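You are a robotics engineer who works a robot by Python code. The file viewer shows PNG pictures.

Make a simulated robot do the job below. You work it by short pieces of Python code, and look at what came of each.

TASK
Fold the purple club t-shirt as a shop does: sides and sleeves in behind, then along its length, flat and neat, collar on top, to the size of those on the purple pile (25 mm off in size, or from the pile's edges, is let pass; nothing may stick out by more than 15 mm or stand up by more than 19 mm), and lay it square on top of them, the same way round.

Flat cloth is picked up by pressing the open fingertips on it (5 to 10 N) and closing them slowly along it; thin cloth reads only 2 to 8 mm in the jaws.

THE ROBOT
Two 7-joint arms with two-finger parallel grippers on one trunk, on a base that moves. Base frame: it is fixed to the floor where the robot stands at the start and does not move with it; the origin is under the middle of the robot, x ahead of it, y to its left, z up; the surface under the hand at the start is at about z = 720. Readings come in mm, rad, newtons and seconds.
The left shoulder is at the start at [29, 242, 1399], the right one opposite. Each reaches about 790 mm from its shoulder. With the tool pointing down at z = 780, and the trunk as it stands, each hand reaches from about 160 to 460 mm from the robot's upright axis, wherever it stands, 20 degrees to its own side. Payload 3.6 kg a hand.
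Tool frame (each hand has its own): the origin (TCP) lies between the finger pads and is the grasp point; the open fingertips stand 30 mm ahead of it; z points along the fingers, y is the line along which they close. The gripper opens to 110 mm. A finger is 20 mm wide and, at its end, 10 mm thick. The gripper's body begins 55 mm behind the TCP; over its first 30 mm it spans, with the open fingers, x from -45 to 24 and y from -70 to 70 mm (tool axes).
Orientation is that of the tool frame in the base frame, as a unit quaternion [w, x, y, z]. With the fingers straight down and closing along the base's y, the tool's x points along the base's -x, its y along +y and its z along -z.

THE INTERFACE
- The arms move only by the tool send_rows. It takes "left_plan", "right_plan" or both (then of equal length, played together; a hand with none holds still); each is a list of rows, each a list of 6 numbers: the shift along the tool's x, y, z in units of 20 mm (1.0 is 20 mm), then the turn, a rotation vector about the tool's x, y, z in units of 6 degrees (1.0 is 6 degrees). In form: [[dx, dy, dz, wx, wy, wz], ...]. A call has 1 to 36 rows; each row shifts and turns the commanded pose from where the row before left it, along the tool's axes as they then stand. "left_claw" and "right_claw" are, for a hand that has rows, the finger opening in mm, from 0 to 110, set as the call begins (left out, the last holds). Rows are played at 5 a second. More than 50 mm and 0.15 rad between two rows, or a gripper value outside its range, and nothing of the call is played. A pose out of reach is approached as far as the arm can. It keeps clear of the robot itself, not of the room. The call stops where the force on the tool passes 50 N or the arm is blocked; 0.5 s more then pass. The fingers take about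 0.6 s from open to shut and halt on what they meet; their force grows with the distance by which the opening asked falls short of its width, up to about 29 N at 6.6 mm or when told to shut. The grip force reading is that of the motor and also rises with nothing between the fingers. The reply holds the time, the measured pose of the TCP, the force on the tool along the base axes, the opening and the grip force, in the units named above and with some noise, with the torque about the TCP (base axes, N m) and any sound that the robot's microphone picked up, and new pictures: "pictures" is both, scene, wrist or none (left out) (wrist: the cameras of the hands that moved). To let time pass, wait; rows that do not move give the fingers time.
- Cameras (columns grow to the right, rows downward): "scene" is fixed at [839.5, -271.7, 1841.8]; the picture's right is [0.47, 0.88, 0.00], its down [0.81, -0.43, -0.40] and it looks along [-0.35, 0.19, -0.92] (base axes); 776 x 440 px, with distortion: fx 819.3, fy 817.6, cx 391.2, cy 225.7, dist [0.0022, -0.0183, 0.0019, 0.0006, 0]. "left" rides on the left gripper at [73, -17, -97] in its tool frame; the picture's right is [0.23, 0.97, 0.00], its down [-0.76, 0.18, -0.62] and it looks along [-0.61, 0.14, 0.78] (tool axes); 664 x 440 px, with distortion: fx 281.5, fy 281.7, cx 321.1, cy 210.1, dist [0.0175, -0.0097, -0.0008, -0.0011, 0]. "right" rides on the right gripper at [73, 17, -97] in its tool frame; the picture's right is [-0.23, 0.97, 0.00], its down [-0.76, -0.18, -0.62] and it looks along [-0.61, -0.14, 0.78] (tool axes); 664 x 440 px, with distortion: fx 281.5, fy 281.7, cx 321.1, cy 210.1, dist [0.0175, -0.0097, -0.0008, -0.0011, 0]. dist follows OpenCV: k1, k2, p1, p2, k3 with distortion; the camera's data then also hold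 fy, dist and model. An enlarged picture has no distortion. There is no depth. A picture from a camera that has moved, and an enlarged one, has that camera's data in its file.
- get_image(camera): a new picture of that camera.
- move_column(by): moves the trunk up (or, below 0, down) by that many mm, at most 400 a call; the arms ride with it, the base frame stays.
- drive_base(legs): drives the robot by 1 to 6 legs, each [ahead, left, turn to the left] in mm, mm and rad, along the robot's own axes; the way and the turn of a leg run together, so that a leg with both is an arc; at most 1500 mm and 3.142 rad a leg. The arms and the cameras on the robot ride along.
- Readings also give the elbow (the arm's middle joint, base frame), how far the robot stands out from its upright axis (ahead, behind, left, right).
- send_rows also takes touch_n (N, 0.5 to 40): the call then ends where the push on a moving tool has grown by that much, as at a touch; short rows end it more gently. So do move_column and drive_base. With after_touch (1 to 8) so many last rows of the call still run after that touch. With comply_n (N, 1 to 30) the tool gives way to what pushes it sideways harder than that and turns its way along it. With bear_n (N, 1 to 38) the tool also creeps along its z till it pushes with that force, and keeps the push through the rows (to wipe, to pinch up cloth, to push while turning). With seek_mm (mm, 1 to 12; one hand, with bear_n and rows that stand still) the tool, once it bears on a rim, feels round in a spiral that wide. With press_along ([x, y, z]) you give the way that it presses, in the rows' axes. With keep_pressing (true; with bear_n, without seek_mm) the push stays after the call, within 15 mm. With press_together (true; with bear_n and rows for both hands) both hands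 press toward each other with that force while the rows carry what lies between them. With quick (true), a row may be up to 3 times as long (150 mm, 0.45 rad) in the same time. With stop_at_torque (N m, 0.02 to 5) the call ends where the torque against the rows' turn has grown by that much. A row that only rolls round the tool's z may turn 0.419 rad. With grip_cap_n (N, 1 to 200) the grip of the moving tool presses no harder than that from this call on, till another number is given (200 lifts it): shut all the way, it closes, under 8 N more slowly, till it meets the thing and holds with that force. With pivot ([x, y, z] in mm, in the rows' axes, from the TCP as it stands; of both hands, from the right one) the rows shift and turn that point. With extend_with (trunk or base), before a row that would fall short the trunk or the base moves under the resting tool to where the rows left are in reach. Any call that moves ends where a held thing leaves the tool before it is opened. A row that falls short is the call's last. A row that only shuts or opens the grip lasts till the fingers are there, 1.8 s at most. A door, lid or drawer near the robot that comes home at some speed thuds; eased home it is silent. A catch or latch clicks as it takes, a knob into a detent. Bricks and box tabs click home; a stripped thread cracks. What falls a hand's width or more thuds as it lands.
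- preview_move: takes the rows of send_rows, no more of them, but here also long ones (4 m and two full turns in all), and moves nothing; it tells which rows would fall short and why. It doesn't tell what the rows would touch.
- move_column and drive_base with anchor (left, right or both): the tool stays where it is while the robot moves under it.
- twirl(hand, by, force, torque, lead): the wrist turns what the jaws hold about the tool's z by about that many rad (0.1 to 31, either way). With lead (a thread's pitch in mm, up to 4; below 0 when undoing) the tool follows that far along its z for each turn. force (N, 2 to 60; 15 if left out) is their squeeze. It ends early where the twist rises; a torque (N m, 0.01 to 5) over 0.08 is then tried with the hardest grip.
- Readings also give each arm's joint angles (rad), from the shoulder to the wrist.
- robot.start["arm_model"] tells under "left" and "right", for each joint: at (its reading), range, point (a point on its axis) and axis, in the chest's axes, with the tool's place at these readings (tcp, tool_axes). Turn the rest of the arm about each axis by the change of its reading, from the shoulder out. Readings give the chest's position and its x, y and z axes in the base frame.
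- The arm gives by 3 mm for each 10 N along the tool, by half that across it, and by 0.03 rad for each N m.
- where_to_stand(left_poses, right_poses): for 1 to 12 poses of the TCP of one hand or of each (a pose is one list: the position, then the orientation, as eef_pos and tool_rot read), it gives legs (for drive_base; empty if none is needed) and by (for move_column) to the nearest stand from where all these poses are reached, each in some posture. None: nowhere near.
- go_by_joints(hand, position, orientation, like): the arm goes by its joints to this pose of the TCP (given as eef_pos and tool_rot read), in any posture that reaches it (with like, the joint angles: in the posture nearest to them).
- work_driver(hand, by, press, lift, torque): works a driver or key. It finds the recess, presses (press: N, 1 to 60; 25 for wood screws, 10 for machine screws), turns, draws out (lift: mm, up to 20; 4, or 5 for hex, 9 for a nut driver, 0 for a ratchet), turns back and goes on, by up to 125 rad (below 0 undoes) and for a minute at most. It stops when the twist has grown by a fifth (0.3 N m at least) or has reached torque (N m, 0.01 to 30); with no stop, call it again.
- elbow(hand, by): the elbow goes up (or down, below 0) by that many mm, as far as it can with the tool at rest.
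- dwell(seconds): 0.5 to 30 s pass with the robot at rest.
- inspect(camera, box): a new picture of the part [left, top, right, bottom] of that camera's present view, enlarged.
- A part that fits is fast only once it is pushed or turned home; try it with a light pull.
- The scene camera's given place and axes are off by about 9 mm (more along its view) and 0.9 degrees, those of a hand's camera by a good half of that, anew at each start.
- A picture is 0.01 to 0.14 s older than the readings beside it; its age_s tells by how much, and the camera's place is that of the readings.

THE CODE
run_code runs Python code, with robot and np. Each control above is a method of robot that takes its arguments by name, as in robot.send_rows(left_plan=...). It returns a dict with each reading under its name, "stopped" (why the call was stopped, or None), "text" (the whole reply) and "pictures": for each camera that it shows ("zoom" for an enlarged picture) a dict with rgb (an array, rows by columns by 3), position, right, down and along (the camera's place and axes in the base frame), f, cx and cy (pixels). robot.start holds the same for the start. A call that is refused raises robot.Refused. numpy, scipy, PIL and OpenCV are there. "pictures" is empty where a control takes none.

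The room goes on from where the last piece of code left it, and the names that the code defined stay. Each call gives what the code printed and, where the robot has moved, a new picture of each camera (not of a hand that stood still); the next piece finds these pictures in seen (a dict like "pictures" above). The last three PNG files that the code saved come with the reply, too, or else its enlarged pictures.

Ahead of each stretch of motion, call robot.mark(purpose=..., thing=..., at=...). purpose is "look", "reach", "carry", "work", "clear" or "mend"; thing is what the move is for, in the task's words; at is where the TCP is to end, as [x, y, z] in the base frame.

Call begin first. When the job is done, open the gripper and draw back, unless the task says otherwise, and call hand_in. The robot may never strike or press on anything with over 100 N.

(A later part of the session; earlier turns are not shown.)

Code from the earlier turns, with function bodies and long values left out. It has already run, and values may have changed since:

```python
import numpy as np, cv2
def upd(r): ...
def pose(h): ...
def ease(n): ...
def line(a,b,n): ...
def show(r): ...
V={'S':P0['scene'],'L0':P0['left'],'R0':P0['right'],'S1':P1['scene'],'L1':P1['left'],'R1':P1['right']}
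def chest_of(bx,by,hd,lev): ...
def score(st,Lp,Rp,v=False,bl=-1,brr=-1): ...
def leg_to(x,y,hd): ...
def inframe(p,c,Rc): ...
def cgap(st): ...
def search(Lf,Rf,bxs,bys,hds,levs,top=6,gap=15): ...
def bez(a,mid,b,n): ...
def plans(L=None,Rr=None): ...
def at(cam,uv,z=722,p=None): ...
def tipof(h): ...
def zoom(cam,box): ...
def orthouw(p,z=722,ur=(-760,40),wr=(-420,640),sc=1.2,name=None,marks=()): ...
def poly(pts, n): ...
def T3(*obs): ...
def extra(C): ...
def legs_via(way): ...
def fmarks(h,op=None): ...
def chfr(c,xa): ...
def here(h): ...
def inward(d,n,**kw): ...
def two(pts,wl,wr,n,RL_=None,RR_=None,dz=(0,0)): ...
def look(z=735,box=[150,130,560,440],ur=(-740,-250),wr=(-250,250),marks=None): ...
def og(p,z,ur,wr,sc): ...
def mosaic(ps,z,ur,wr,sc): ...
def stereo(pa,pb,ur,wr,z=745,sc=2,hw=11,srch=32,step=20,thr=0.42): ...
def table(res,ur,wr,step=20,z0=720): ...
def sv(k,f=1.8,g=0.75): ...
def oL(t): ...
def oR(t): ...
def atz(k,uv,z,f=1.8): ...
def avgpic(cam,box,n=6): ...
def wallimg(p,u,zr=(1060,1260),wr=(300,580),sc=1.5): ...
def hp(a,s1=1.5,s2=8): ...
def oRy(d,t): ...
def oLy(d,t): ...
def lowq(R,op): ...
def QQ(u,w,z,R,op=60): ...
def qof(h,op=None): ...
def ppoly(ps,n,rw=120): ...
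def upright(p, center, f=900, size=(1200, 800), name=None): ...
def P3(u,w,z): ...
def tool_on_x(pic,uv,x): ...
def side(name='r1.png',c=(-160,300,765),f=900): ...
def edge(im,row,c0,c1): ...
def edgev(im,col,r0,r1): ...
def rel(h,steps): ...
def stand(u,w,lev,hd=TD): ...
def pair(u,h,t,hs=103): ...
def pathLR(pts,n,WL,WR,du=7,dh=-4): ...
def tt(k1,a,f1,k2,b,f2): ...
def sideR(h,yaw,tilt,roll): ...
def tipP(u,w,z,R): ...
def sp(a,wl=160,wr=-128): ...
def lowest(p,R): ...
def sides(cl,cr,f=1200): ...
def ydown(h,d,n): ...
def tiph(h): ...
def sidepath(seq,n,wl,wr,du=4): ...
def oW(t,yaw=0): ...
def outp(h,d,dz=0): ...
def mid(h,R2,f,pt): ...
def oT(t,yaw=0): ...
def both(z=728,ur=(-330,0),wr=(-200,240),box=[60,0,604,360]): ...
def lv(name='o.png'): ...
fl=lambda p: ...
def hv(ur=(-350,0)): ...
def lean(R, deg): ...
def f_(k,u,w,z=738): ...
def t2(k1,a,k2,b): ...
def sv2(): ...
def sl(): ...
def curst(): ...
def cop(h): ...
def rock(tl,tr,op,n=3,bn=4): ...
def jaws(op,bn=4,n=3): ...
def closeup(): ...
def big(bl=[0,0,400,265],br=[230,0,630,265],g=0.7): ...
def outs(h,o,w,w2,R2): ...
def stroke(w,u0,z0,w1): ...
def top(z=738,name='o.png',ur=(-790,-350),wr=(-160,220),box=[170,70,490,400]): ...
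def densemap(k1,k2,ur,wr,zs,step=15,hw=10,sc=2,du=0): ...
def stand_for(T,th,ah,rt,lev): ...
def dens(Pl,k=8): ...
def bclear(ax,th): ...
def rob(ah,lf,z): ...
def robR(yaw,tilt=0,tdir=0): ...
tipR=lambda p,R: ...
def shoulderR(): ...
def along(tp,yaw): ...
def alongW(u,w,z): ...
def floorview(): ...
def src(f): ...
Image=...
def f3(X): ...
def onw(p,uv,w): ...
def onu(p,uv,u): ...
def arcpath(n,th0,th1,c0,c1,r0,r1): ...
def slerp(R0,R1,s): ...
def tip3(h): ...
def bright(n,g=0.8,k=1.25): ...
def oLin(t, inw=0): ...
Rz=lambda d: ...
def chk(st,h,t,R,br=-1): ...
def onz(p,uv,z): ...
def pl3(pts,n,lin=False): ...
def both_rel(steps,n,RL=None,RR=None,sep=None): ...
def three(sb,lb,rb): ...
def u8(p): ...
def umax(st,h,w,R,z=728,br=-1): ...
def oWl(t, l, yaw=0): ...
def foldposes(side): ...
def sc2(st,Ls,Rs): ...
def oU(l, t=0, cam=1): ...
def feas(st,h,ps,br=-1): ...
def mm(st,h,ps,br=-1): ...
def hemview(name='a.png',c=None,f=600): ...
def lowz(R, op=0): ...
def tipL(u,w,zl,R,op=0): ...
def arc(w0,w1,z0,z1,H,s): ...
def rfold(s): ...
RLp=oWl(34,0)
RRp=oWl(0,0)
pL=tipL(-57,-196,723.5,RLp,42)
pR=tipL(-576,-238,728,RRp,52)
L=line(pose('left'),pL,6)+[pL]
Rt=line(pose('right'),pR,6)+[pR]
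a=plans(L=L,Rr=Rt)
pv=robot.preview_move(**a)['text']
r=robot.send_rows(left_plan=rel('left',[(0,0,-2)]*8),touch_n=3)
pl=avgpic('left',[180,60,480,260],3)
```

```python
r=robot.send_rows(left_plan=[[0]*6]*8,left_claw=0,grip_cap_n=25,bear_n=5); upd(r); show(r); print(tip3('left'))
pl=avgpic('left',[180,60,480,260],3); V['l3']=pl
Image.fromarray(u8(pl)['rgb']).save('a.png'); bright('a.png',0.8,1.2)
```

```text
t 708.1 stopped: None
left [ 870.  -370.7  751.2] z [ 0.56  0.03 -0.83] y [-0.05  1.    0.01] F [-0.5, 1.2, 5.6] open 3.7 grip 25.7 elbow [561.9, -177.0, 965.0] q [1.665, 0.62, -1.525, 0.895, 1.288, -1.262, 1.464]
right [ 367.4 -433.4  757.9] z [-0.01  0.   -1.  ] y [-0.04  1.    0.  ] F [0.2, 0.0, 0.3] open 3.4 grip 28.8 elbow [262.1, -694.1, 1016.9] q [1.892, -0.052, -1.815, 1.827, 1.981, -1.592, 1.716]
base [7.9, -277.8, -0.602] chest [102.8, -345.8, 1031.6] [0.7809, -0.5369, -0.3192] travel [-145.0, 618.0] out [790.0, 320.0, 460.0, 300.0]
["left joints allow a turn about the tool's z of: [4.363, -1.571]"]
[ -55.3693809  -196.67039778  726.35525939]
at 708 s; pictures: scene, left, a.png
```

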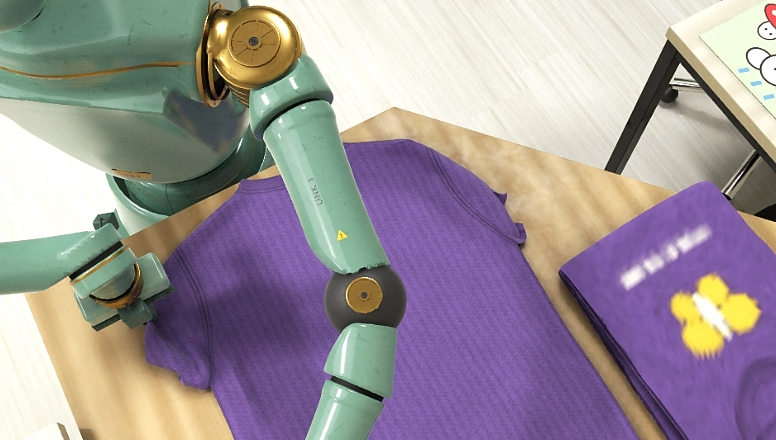

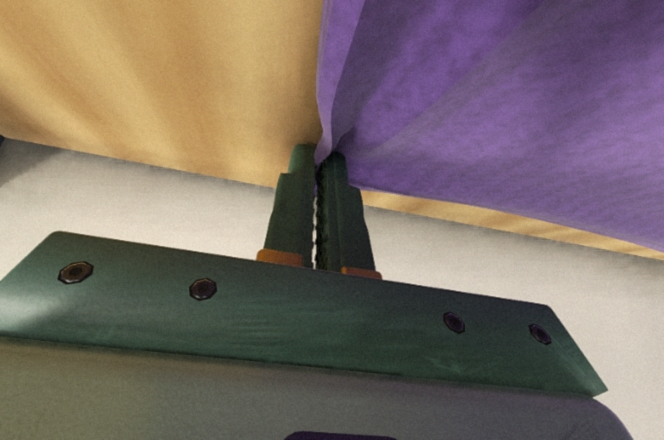

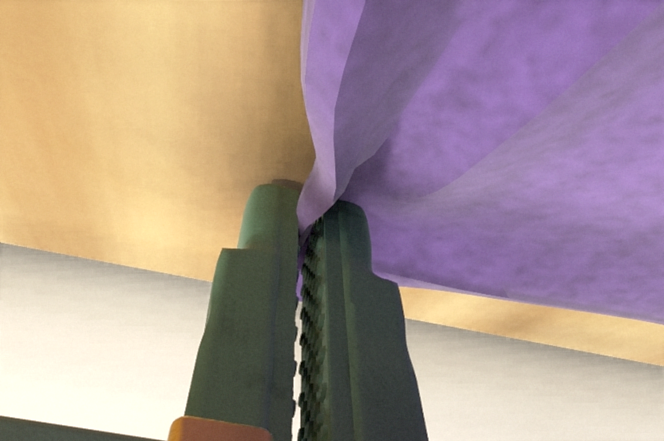

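```python
ps=avgpic('scene',[100,100,700,440],3); V['s2']=ps
orthouw(u8(ps),z=726,ur=(-760,-80),wr=(-300,340),sc=1.6,name='b.png'); bright('b.png',0.8,1.2)
pl=avgpic('left',[280,0,664,280],3); V['l3']=pl
orthouw(u8(pl),z=726,ur=(-200,20),wr=(-240,160),sc=3,name='a.png'); bright('a.png',0.8,1.2)
```

```text
at 708 s; pictures: b.png, a.png
```

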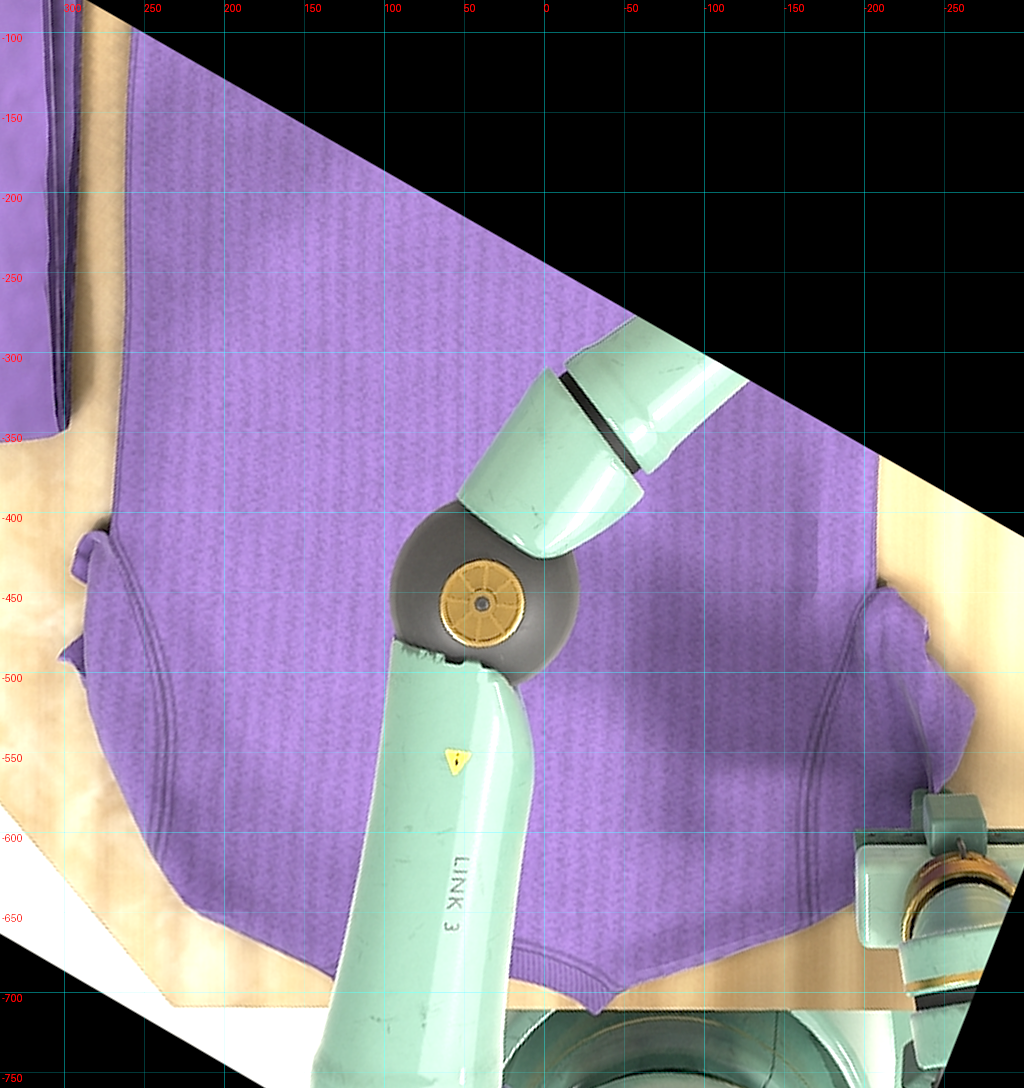

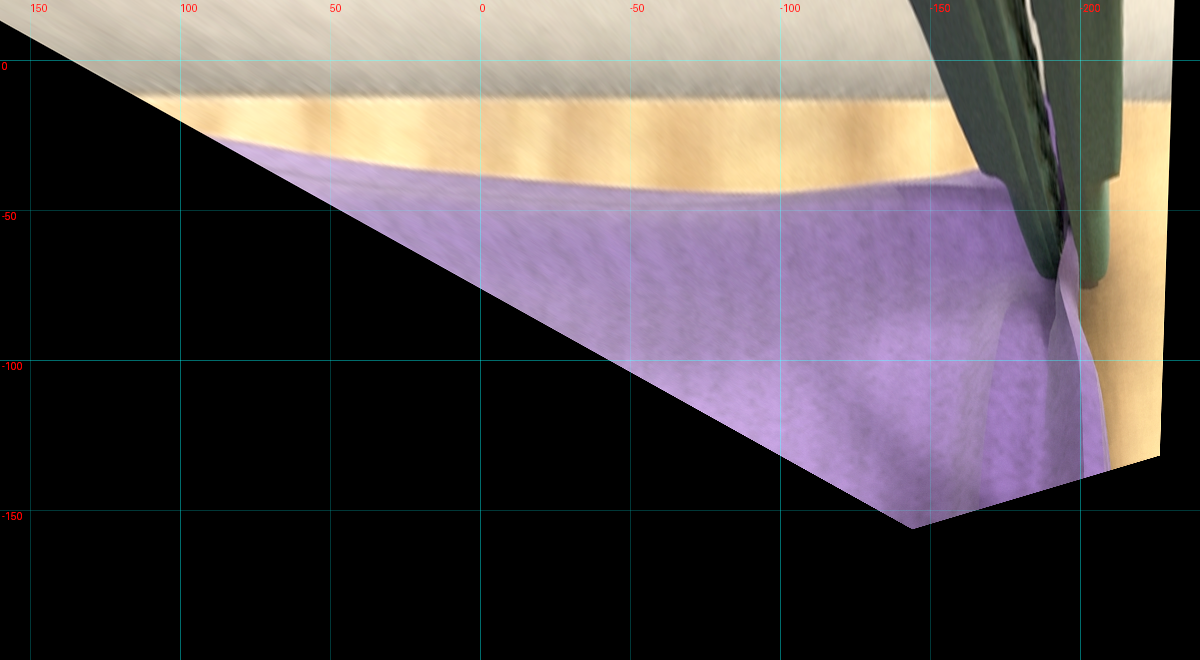

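```python
def rfold(s):
    wl,zl=arc(-196.7,-50,727,744,60,s); wr,zr=arc(-238,29,728,747,102,s)
    return tipP(-55.4-2*s,wl,zl,oWl(34-6*s,-28*s)), tipP(-577-5*s,wr,zr,oWl(10*s,16*s))
S2=stand(-925,35,-369,-34.5)
ss=np.linspace(0,1,11)
print(' L',feas(S2,'left',[rfold(s)[0] for s in ss])); print(' R',feas(S2,'right',[rfold(s)[1] for s in ss]))
print(' R',feas(curst(),'right',[rfold(s)[1] for s in ss]))
P=[rfold(s*0.38) for s in ease(9)]
a=plans(L=[p[0] for p in P],Rr=[p[1] for p in P]); pv=robot.preview_move(**a)['text']; print(pv)
if pv.startswith('every'):
    robot.mark(purpose="work",thing="fold the right side of the purple t-shirt in",at=[float(x) for x in rfold(1)[0][0]])
    r=robot.send_rows(**a); upd(r); show(r)
```

```text
L   -    -  0.65 0.87 0.99 1.03 1.03 1.02 0.87 0.82 0.67
 R 0.66 0.68 0.66 0.60 0.51 0.40 0.32 0.22 0.15 0.11 0.13
 R 0.39 0.39 0.36 0.29 0.20 0.10   -    -    -    -    - 
every row is in reach
t 710.4 stopped: None
left [ 868.8 -318.6  810.6] z [ 0.53 -0.14 -0.84] y [-0.04  0.98 -0.19] F [0.5, 0.0, -0.1] open 3.4 grip 24.5 elbow [559.0, -90.9, 985.8] q [1.696, 0.901, -1.407, 1.176, 1.433, -1.253, 1.419]
right [ 360.9 -352.7  859.7] z [ 0.06  0.11 -0.99] y [-0.05  0.99  0.11] F [0.6, -0.3, -0.5] open 3.4 grip 29.2 elbow [274.9, -651.0, 1079.1] q [2.084, -0.19, -1.613, 1.838, 2.154, -1.587, 1.847]
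base [7.9, -277.8, -0.602] chest [103.6, -346.0, 1030.5] [0.7803, -0.5367, -0.3211] travel [-145.0, 618.0] out [760.0, 320.0, 540.0, 300.0]
["left joints allow a turn about the tool's z of: [4.363, -1.571]", "right joints allow a turn about the tool's z of: [1.92, -5.411]"]
at 711 s; pictures: scene, right, left
```

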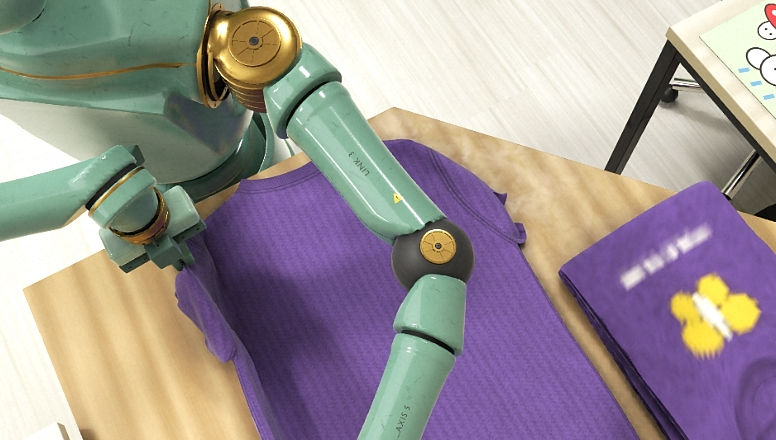

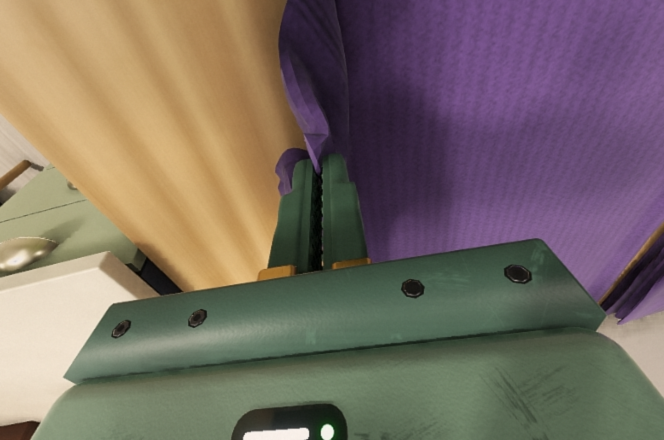

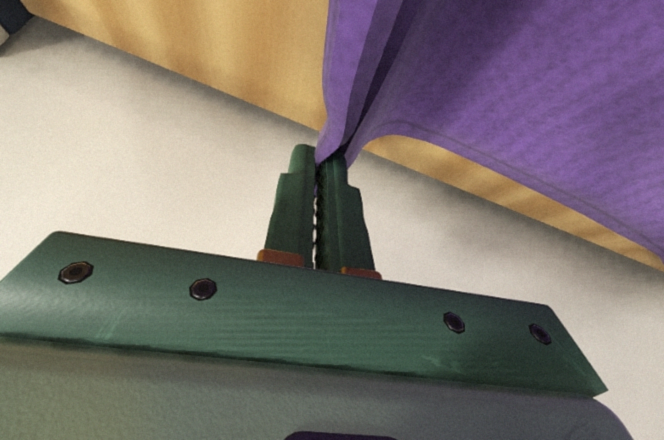

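```python
lg=legs_via([(S2[0],S2[1],-34.5)]); print(lg)
r=robot.drive_base(legs=lg,anchor='both'); upd(r); show(r); print(tip3('left'),tip3('right'))
P=[rfold(0.38+s*0.62) for s in ease(14)]
a=plans(L=[p[0] for p in P],Rr=[p[1] for p in P]); pv=robot.preview_move(**a)['text']; print(pv)
if pv.startswith('every') and r['stopped'] is None:
    r=robot.send_rows(**a); upd(r); show(r); print(tip3('left'),tip3('right'))
```

```text
chest gaps [52, 52, 52, 51, 51, 50, 50, 50, 49, 49]
[[-57.829435900060105, 84.41859078244173, -0.000138591938043664]]
t 714.4 stopped: None
left [ 868.9 -318.1  810.9] z [ 0.53 -0.14 -0.84] y [-0.04  0.98 -0.19] F [0.5, 0.2, -0.1] open 3.4 grip 25.2 elbow [565.0, -85.0, 987.0] q [1.744, 0.593, -1.438, 0.892, 1.412, -1.265, 1.45]
right [ 360.7 -352.6  859.7] z [ 0.06  0.11 -0.99] y [-0.05  0.99  0.11] F [0.4, -0.2, 0.0] open 3.4 grip 29.2 elbow [231.1, -636.1, 1074.0] q [2.058, 0.124, -1.63, 1.99, 2.154, -1.607, 1.693]
base [6.5, -178.9, -0.602] chest [103.5, -243.8, 1031.1] [0.7805, -0.5368, -0.3203] travel [-145.0, 618.0] out [820.0, 300.0, 460.0, 310.0]
[ -55.30749037 -149.14040019  785.81558356] [-578.20135252 -153.84848313  829.94018159]
right hand would fall short: row 7, 8, 9, 10, 11, 12, 13, 14 (row 7: the arm would meet the robot's body; short by 21.0 mm and 0.017 rad; the last pose is in reach with the trunk moved by 50.0 mm; with extend_with the robot looks for a place from which the rows are in reach)
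at 715 s; pictures: scene
```

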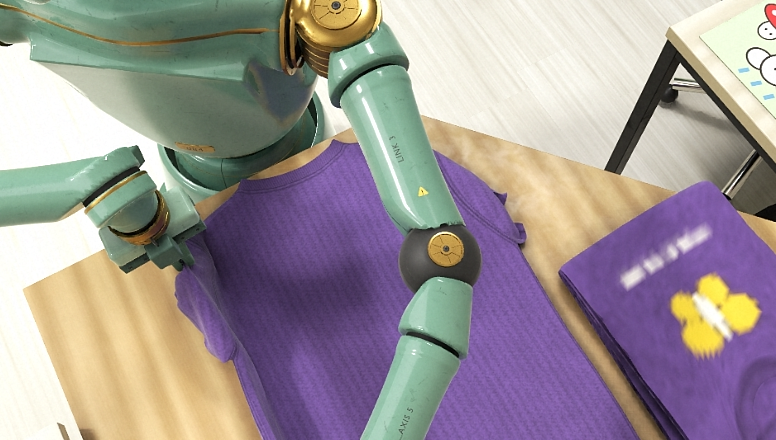

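```python
R0r=pose('right')[1]
def rest(Rend,n=14):
    P=[]
    for e in ease(n):
        s=0.38+e*0.62
        wr,zr=arc(-238,29,728,747,102,s)
        P.append((rfold(s)[0],tipP(-577-5*s,wr,zr,slerp(R0r,Rend,min(1,e*1.6)))))
    return P
for t,l,y in [(-5,15,0),(-15,15,0),(-5,25,0),(0,20,25),(-10,10,25)]:
    P=rest(oWl(t,l,y))
    a=plans(L=[p[0] for p in P],Rr=[p[1] for p in P]); pv=robot.preview_move(**a)['text']; print(t,l,y,pv[:220])
```

```text
-5 15 0 every row is in reach
-15 15 0 every row is in reach
-5 25 0 every row is in reach
0 20 25 every row is in reach
-10 10 25 right hand would fall short: row 12 (row 12: joint 2 at its end (1 is at the shoulder); short by 13.0 mm and 0.0 rad; the last pose is in reach with the trunk moved by 50.0 mm; with extend_with the robot looks for a plac
at 715 s; pictures: scene
```

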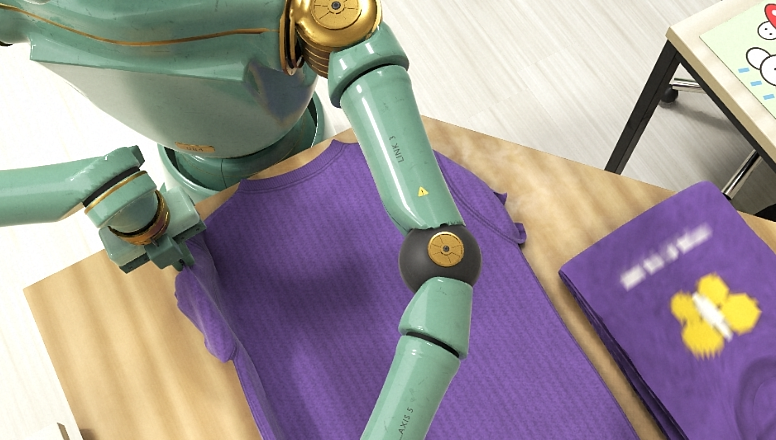

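```python
P=rest(oWl(-5,15,0))
a=plans(L=[p[0] for p in P],Rr=[p[1] for p in P])
r=robot.send_rows(**a); upd(r); show(r); print(tip3('left'),tip3('right'))
ps=avgpic('scene',[100,100,700,440],3); V['s2']=ps
orthouw(u8(ps),z=730,ur=(-760,-80),wr=(-300,340),sc=1.6,name='b.png'); bright('b.png',0.8,1.2)
pl=avgpic('left',[0,0,664,280],3); V['l3']=pl
q=upright(u8(pl),P3(-70,-60,735),f=450,size=(1400,700),name='a.png'); bright('a.png',0.8,1.2)
orthouw(u8(pl),z=730,ur=(-200,20),wr=(-240,160),sc=3,name='c.png'); bright('c.png',0.8,1.2)
```

```text
t 718.4 stopped: None
left [ 863.5 -211.4  767.9] z [ 0.49 -0.39 -0.78] y [-0.04  0.88 -0.47] F [0.7, 0.4, 0.1] open 3.4 grip 25.2 elbow [546.1, 41.0, 959.0] q [1.51, 0.983, -1.3, 1.169, 1.546, -0.892, 1.218]
right [ 354.2 -174.2  775.6] z [-0.1   0.26 -0.96] y [-0.04  0.96  0.26] F [0.4, -0.1, -0.1] open 3.4 grip 28.8 elbow [290.2, -497.1, 1000.2] q [1.819, -0.368, -1.737, 1.606, 2.056, -1.424, 1.695]
base [6.5, -179.0, -0.602] chest [103.2, -243.8, 1032.0] [0.7809, -0.5371, -0.3191] travel [-145.0, 618.0] out [750.0, 300.0, 550.0, 310.0]
["left joints allow a turn about the tool's z of: [4.189, -1.745]", "right joints allow a turn about the tool's z of: [1.396, -5.061]"]
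[-57.75282122 -49.89090707 744.52668666] [-581.73137673   29.29724371  746.75643381]
at 718 s; pictures: scene, right, left, b.png, a.png, c.png
```

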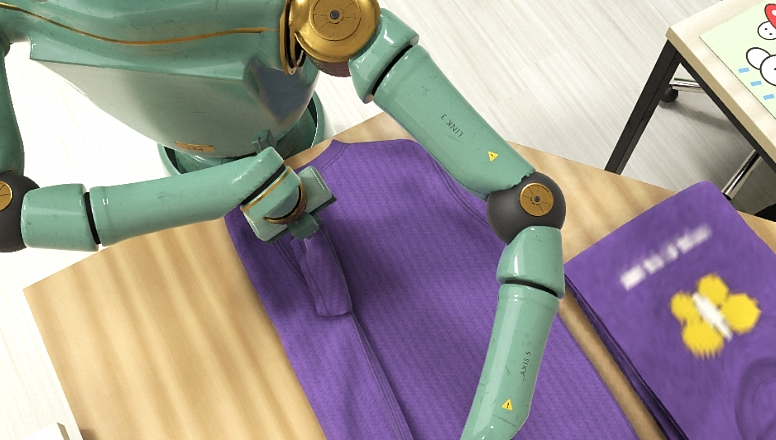

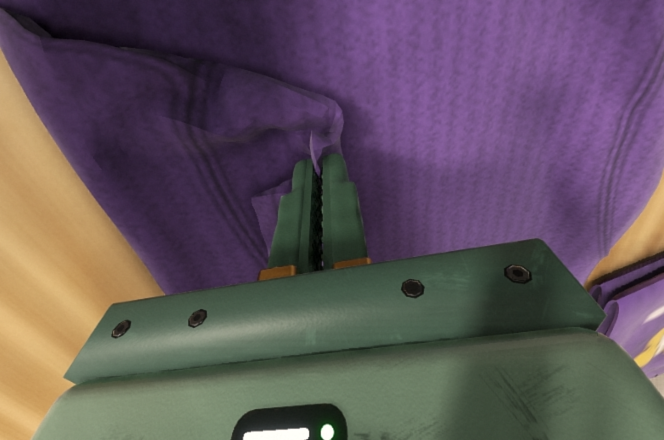

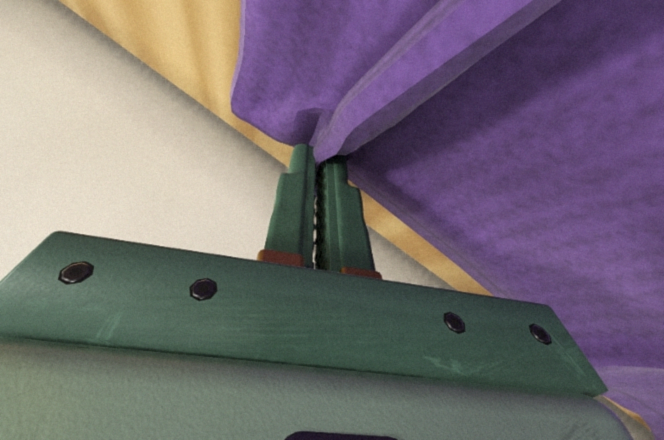

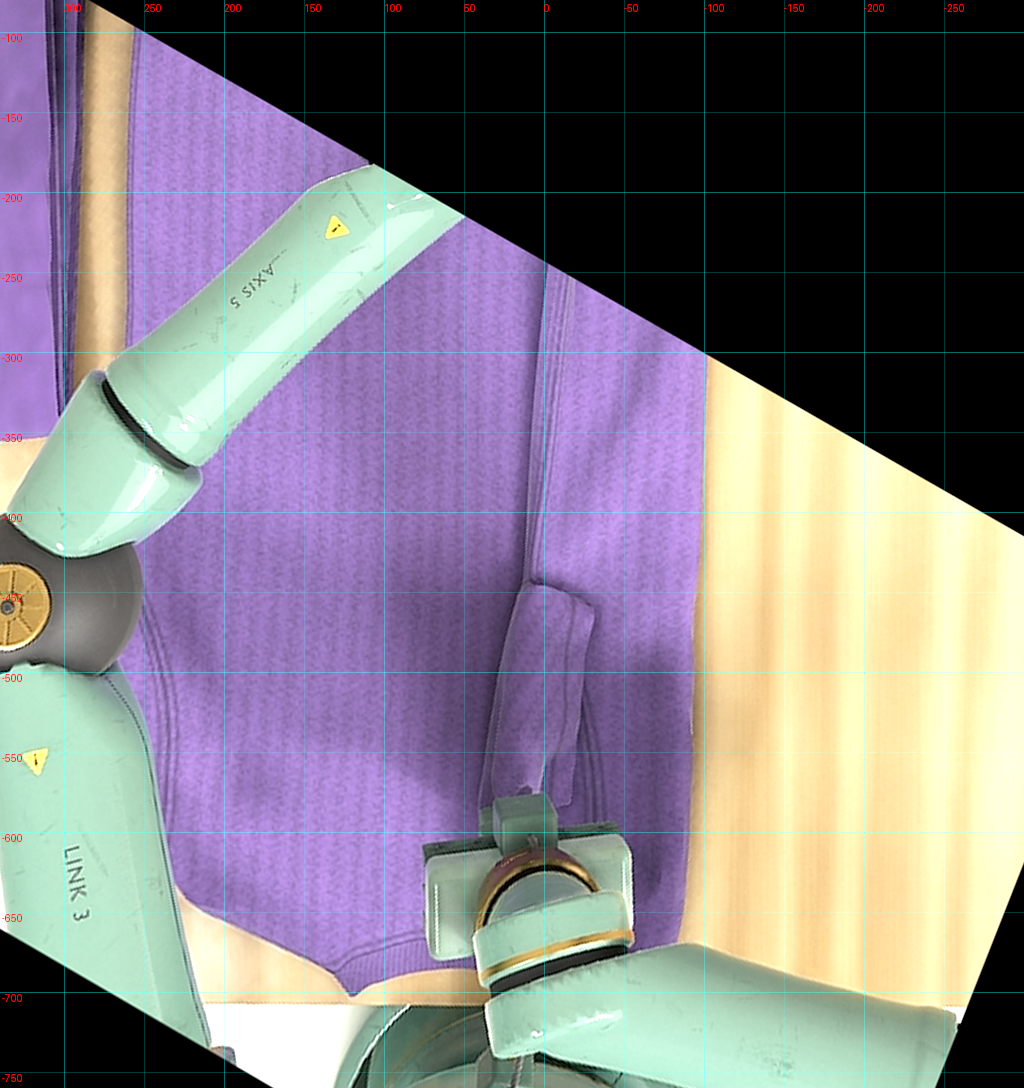

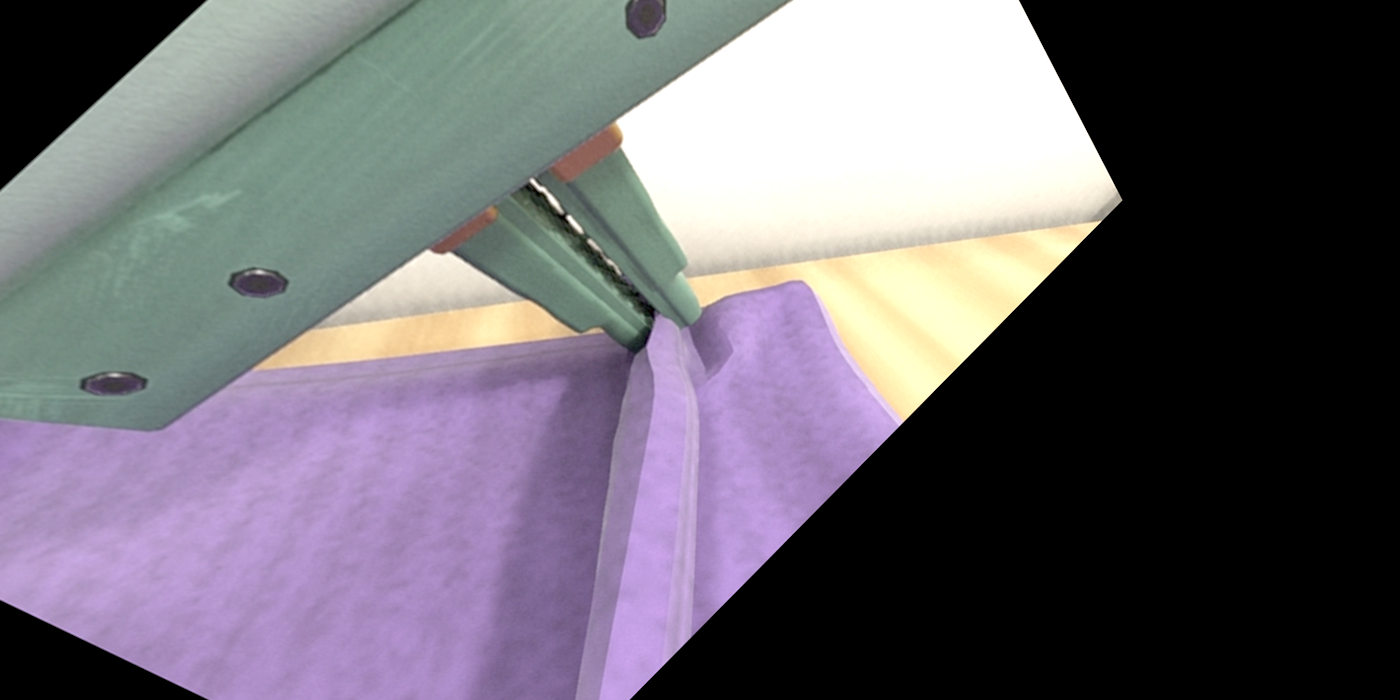

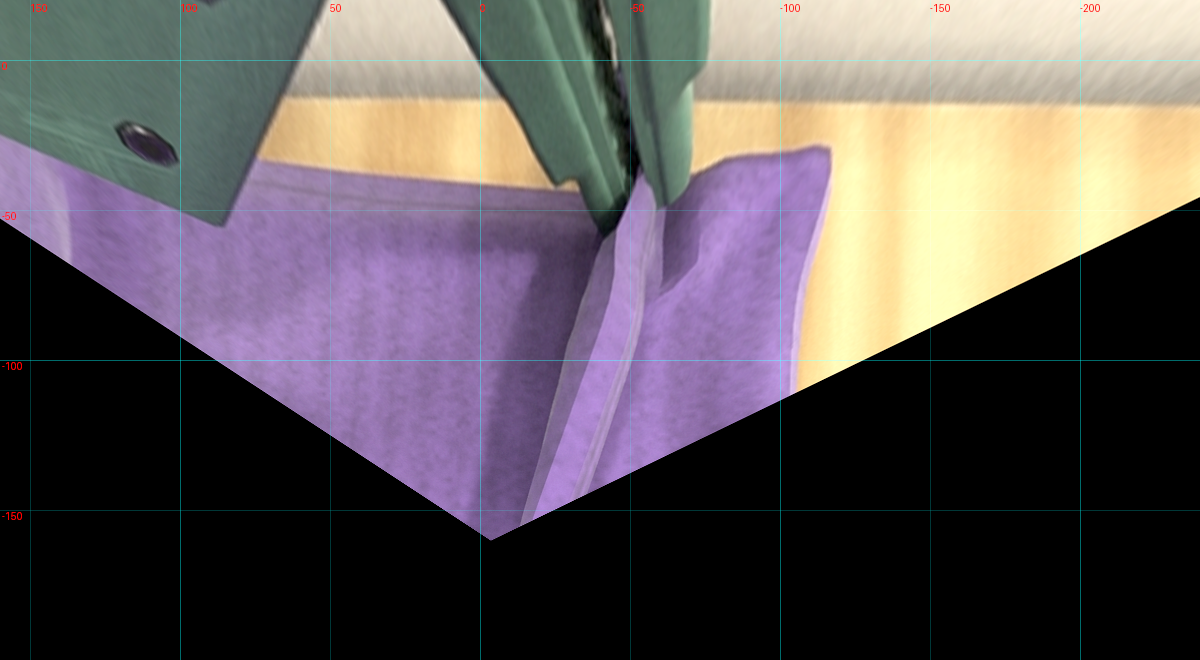

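```python
tl,tr=tip3('left'),tip3('right'); RLc=pose('left')[1]; RRc=pose('right')[1]
RLn=oWl(28,-10)
L=[pose('left')]*2+ppoly([pose('left'),tipP(tl[0],tl[1]+25,746,slerp(RLc,RLn,0.6)),tipP(tl[0],tl[1]+55,744,RLn),tipP(tl[0]-10,tl[1]+75,775,RLn),tipP(-150,40,830,oWl(20,-5))],14)
Rt=[pose('right')]*2+ppoly([pose('right'),tipP(tr[0],tr[1]-3,790,RRc),tipP(tr[0],-60,850,oWl(-5,12)),tipP(-560,-220,880,oWl(0,8))],14)
a=plans(L=L,Rr=Rt); pv=robot.preview_move(**a)['text']; print(pv)
if pv.startswith('every'):
    robot.mark(purpose="clear",thing="purple t-shirt",at=[float(x) for x in Rt[-1][0]])
    r=robot.send_rows(**a,left_claw=22,right_claw=22); upd(r); show(r)
    ps=avgpic('scene',[100,100,700,440],3); V['s2']=ps
    orthouw(u8(ps),z=730,ur=(-760,-80),wr=(-200,340),sc=1.6,name='b.png'); bright('b.png',0.8,1.2)
    pl=avgpic('left',[0,0,664,280],3); V['l3']=pl
    orthouw(u8(pl),z=730,ur=(-260,20),wr=(-160,300),sc=2.6,name='c.png'); bright('c.png',0.8,1.2)
```

```text
every row is in reach
t 727.3 stopped: None
left [ 772.3 -135.6  857.7] z [ 0.35 -0.07 -0.93] y [-0.04  1.   -0.08] F [0.4, 0.2, 0.0] open 22.4 grip 0.0 elbow [526.1, 103.1, 1014.9] q [1.784, 1.223, -1.393, 1.627, 1.777, -1.676, 1.576]
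right [ 382.9 -418.1  910.7] z [-0.01  0.14 -0.99] y [-0.04  0.99  0.14] F [0.5, 0.1, -0.1] open 22.4 grip 0.0 elbow [200.1, -668.1, 1091.0] q [2.11, 0.262, -1.559, 1.845, 2.421, -1.772, 1.487]
base [6.5, -179.0, -0.602] chest [103.8, -243.8, 1031.0] [0.7805, -0.5368, -0.3204] travel [-145.0, 618.0] out [640.0, 300.0, 590.0, 340.0]
["left joints allow a turn about the tool's z of: [4.538, -1.396]", "right joints allow a turn about the tool's z of: [2.269, -5.236]"]
at 727 s; pictures: scene, right, left, b.png, c.png
```

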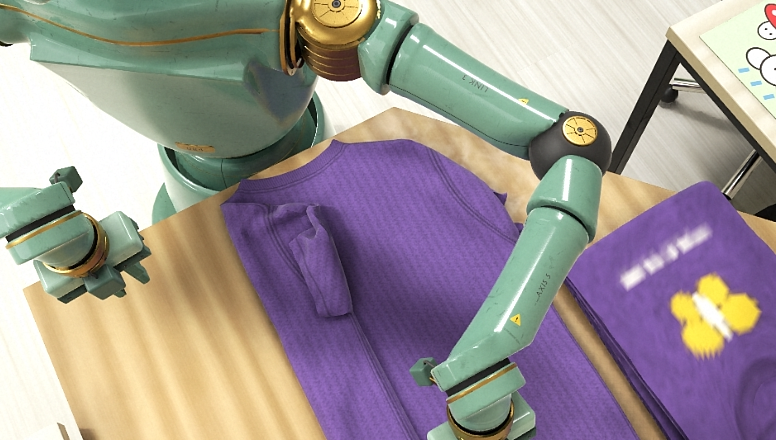

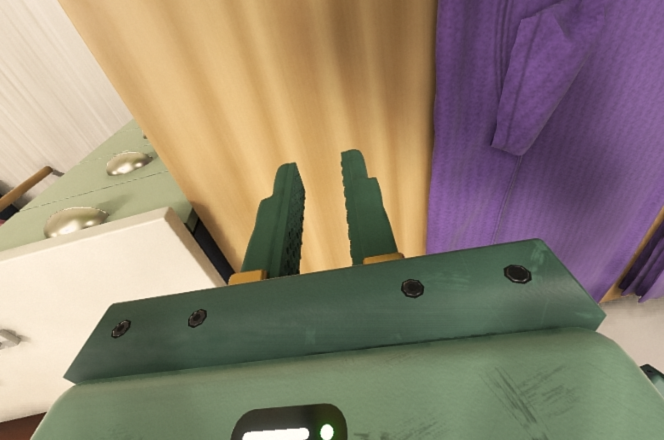

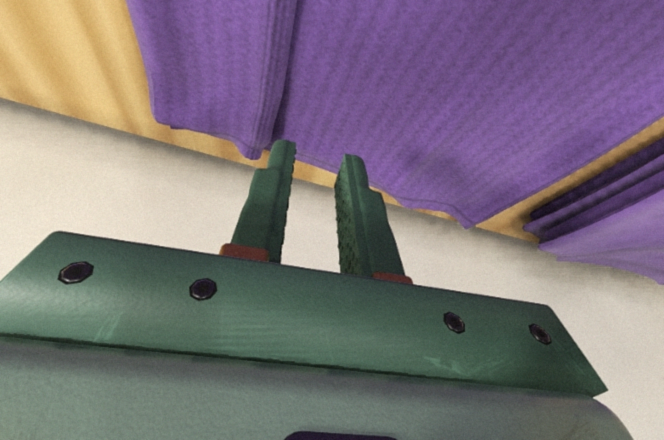

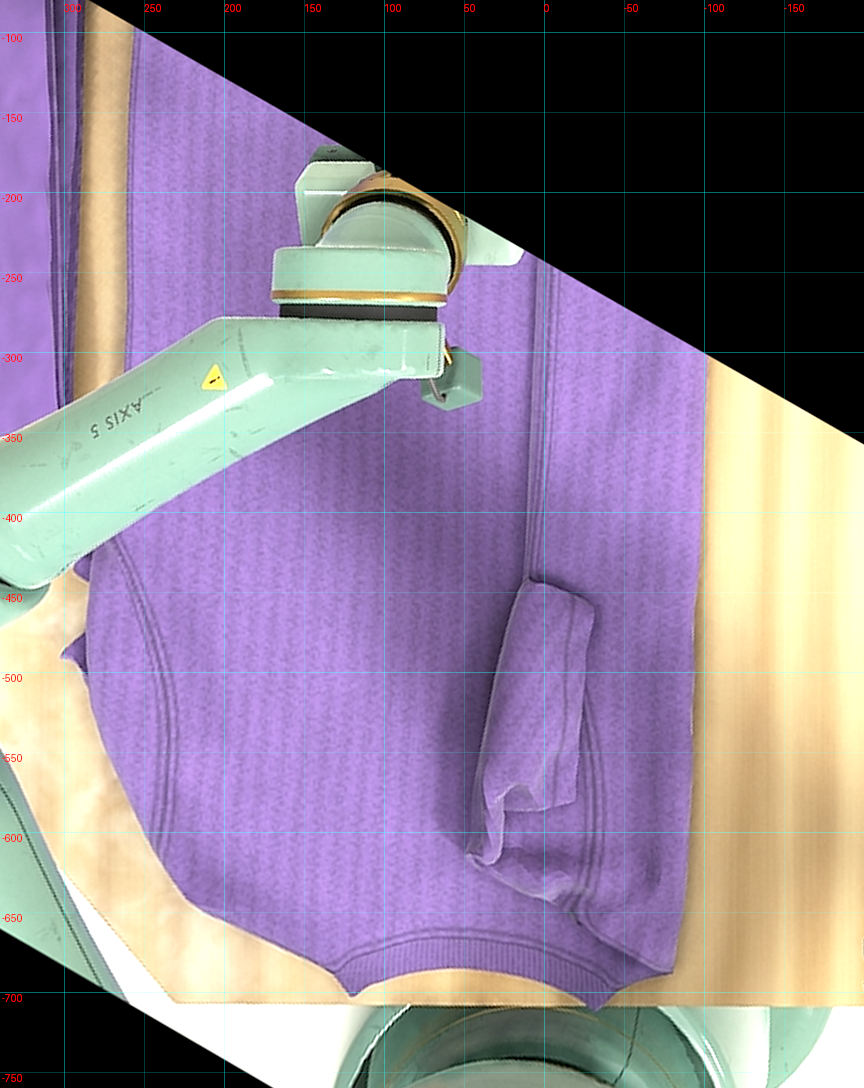

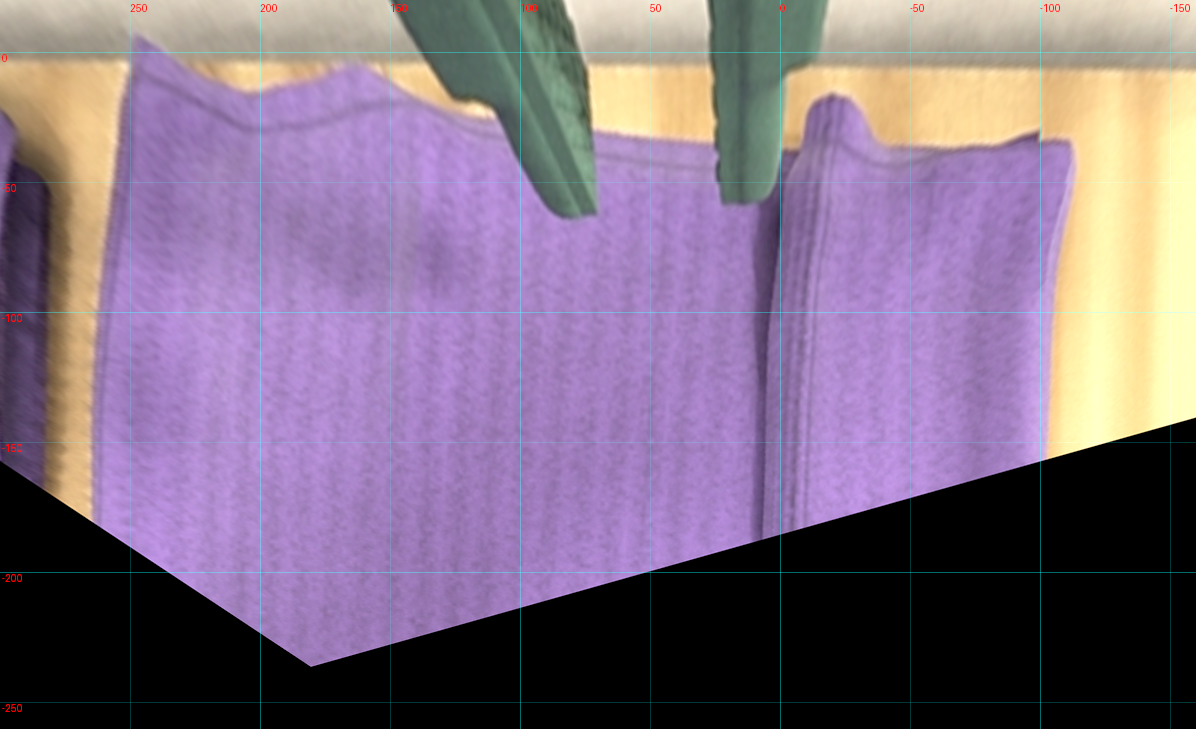

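```python
ps=avgpic('scene',[230,180,400,340],4); V['s']=ps
im=cv2.resize(u8(ps)['rgb'],None,fx=2,fy=2,interpolation=cv2.INTER_CUBIC); Image.fromarray(im).save('b.png'); bright('b.png',0.75,1.25)
pr=avgpic('right',[440,0,640,180],4); V['r2']=pr
im=cv2.resize(u8(pr)['rgb'],None,fx=1.6,fy=1.6,interpolation=cv2.INTER_CUBIC); Image.fromarray(im).save('c.png'); bright('c.png',0.75,1.25)
```

```text
at 727 s; pictures: b.png, c.png
```

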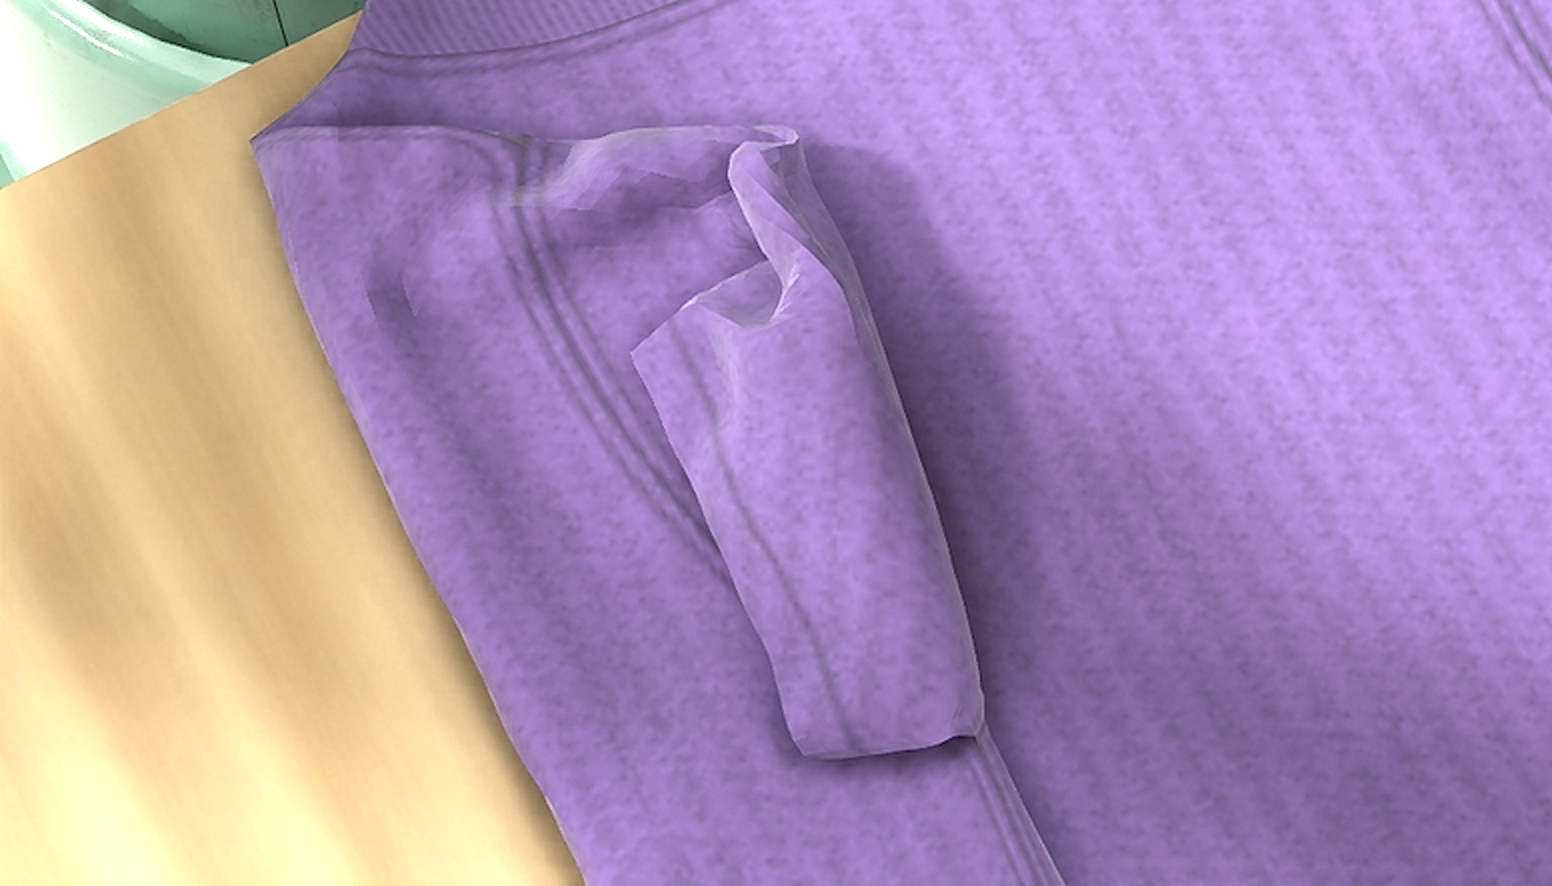

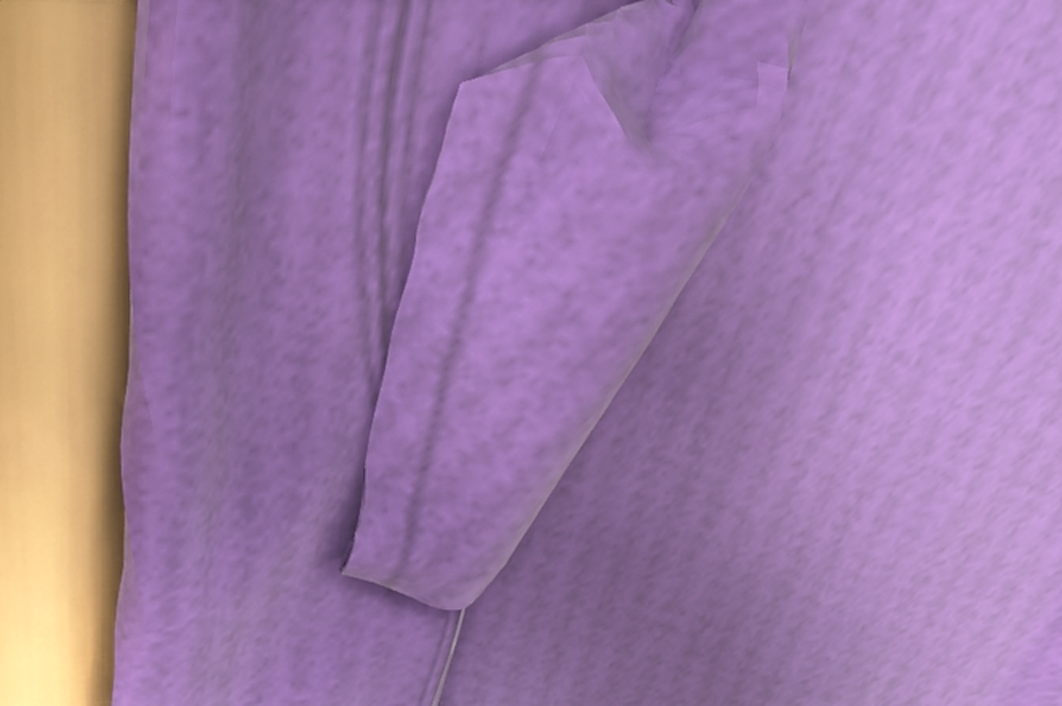

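```python
print(tt('s',(632,352),2,'r2',(461,83),1.6))
print(tt('s',(803,754),2,'r2',(343,573),1.6))
print(tt('s',(978,735),2,'r2',(464,609),1.6))
print(tt('s',(545,280),2,'r2',(390,120),1.6))
for t,l,y in [(0,0,0),(-8,0,0),(-8,-10,0),(-8,-10,-20)]:
    Ra=oWl(t,l,y); Rb=oWl(t,-30,y)
    p1=tipP(-560,-8,770,Ra); p2=tipP(-560,-8,733,Ra)
    L=line(pose('left'),p1,12)+line(p1,p2,3)
    for e in ease(12):
        w_,z_=arc(-8,128,733,745,55,e); L.append(tipP(-560+10*e,w_,z_,slerp(Ra,Rb,e)))
    print(t,l,y,robot.preview_move(**plans(L=L))['text'][:250])
```

```text
([-574.0, -19.0, 743.9], [[0.1, -0.4], [-0.7, 0.6]])
([-455.4, -30.2, 742.5], [[1.0, -2.1], [-2.6, 1.6]])
([-435.2, 8.3, 746.6], [[-0.8, 1.7], [2.1, -1.2]])
([-583.3, -40.0, 768.3], [[-7.0, 22.0], [37.3, -33.1]])
0 0 0 left hand would fall short: row 9, 10, 11, 12, 17, 18, 19, 20, 21, 22, 23, 24, 25 (row 9: joint 4 at its end (1 is at the shoulder); short by 23.0 mm and 0.017 rad; the last pose is in reach with the trunk moved by 100.0 mm; with extend_with the robo
-8 0 0 left hand would fall short: row 10, 11, 12, 17, 18, 19, 20, 21, 22, 23, 24, 25, 26 (row 10: joint 4 at its end (1 is at the shoulder); short by 19.0 mm and 0.017 rad; the last pose is in reach with the trunk moved by 100.0 mm; with extend_with the ro
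-8 -10 0 left hand would fall short: row 9, 10, 11, 12, 18, 19, 20, 21, 22, 23 (row 9: joint 4 at its end (1 is at the shoulder); short by 14.0 mm and 0.017 rad; the last pose is in reach with the trunk moved by 100.0 mm; with extend_with the robot looks for 
-8 -10 -20 left hand would fall short: row 9, 10, 11, 12, 18, 19, 20, 21, 22, 23, 24 (row 9: joint 4 at its end (1 is at the shoulder); short by 17.0 mm and 0.017 rad; the last pose is in reach with the trunk moved by 100.0 mm; with extend_with the robot looks
at 727 s; pictures: scene
```

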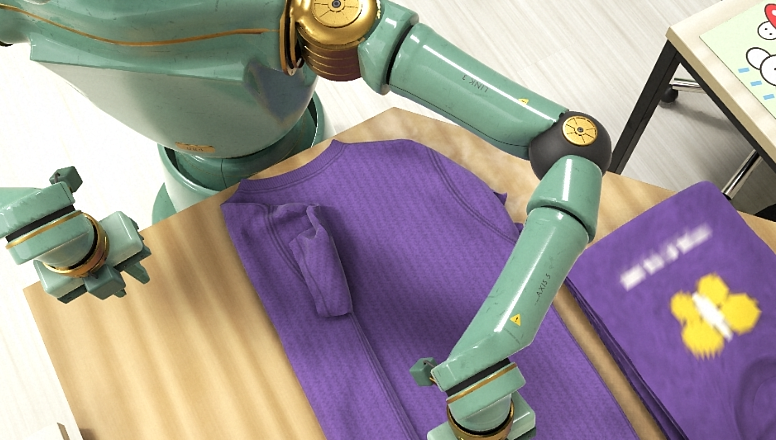

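```python
pL=tipP(-400,60,840,oWl(3,-5)); pR=tipP(-430,-200,900,oWl(15,5))
S2b=stand(-935,45,-369,10)
for s in np.linspace(0,1,5):
    st=stand(-925-10*s,35+10*s,-369,-34.5+44.5*s)
    print(round(cgap(st)),feas(st,'left',[pL]),feas(st,'right',[pR]))
print(feas(S2b,'left',[tipP(-560,-8,733,oWl(0,0)),tipP(-560,-8,733,oWl(-5,-8)),tipP(-555,60,790,oWl(-5,-15)),tipP(-550,128,745,oWl(-5,-30))]))
L=line(pose('left'),pL,10); Rt=line(pose('right'),pR,10)
a=plans(L=L,Rr=Rt); pv=robot.preview_move(**a)['text']; print(pv)
```

```text
49 0.57 0.40
50 0.62 0.67
52 0.64 0.61
54 0.68 0.59
57 0.47 0.52
0.30 0.40 0.70 0.73
every row is in reach
at 727 s; pictures: scene
```

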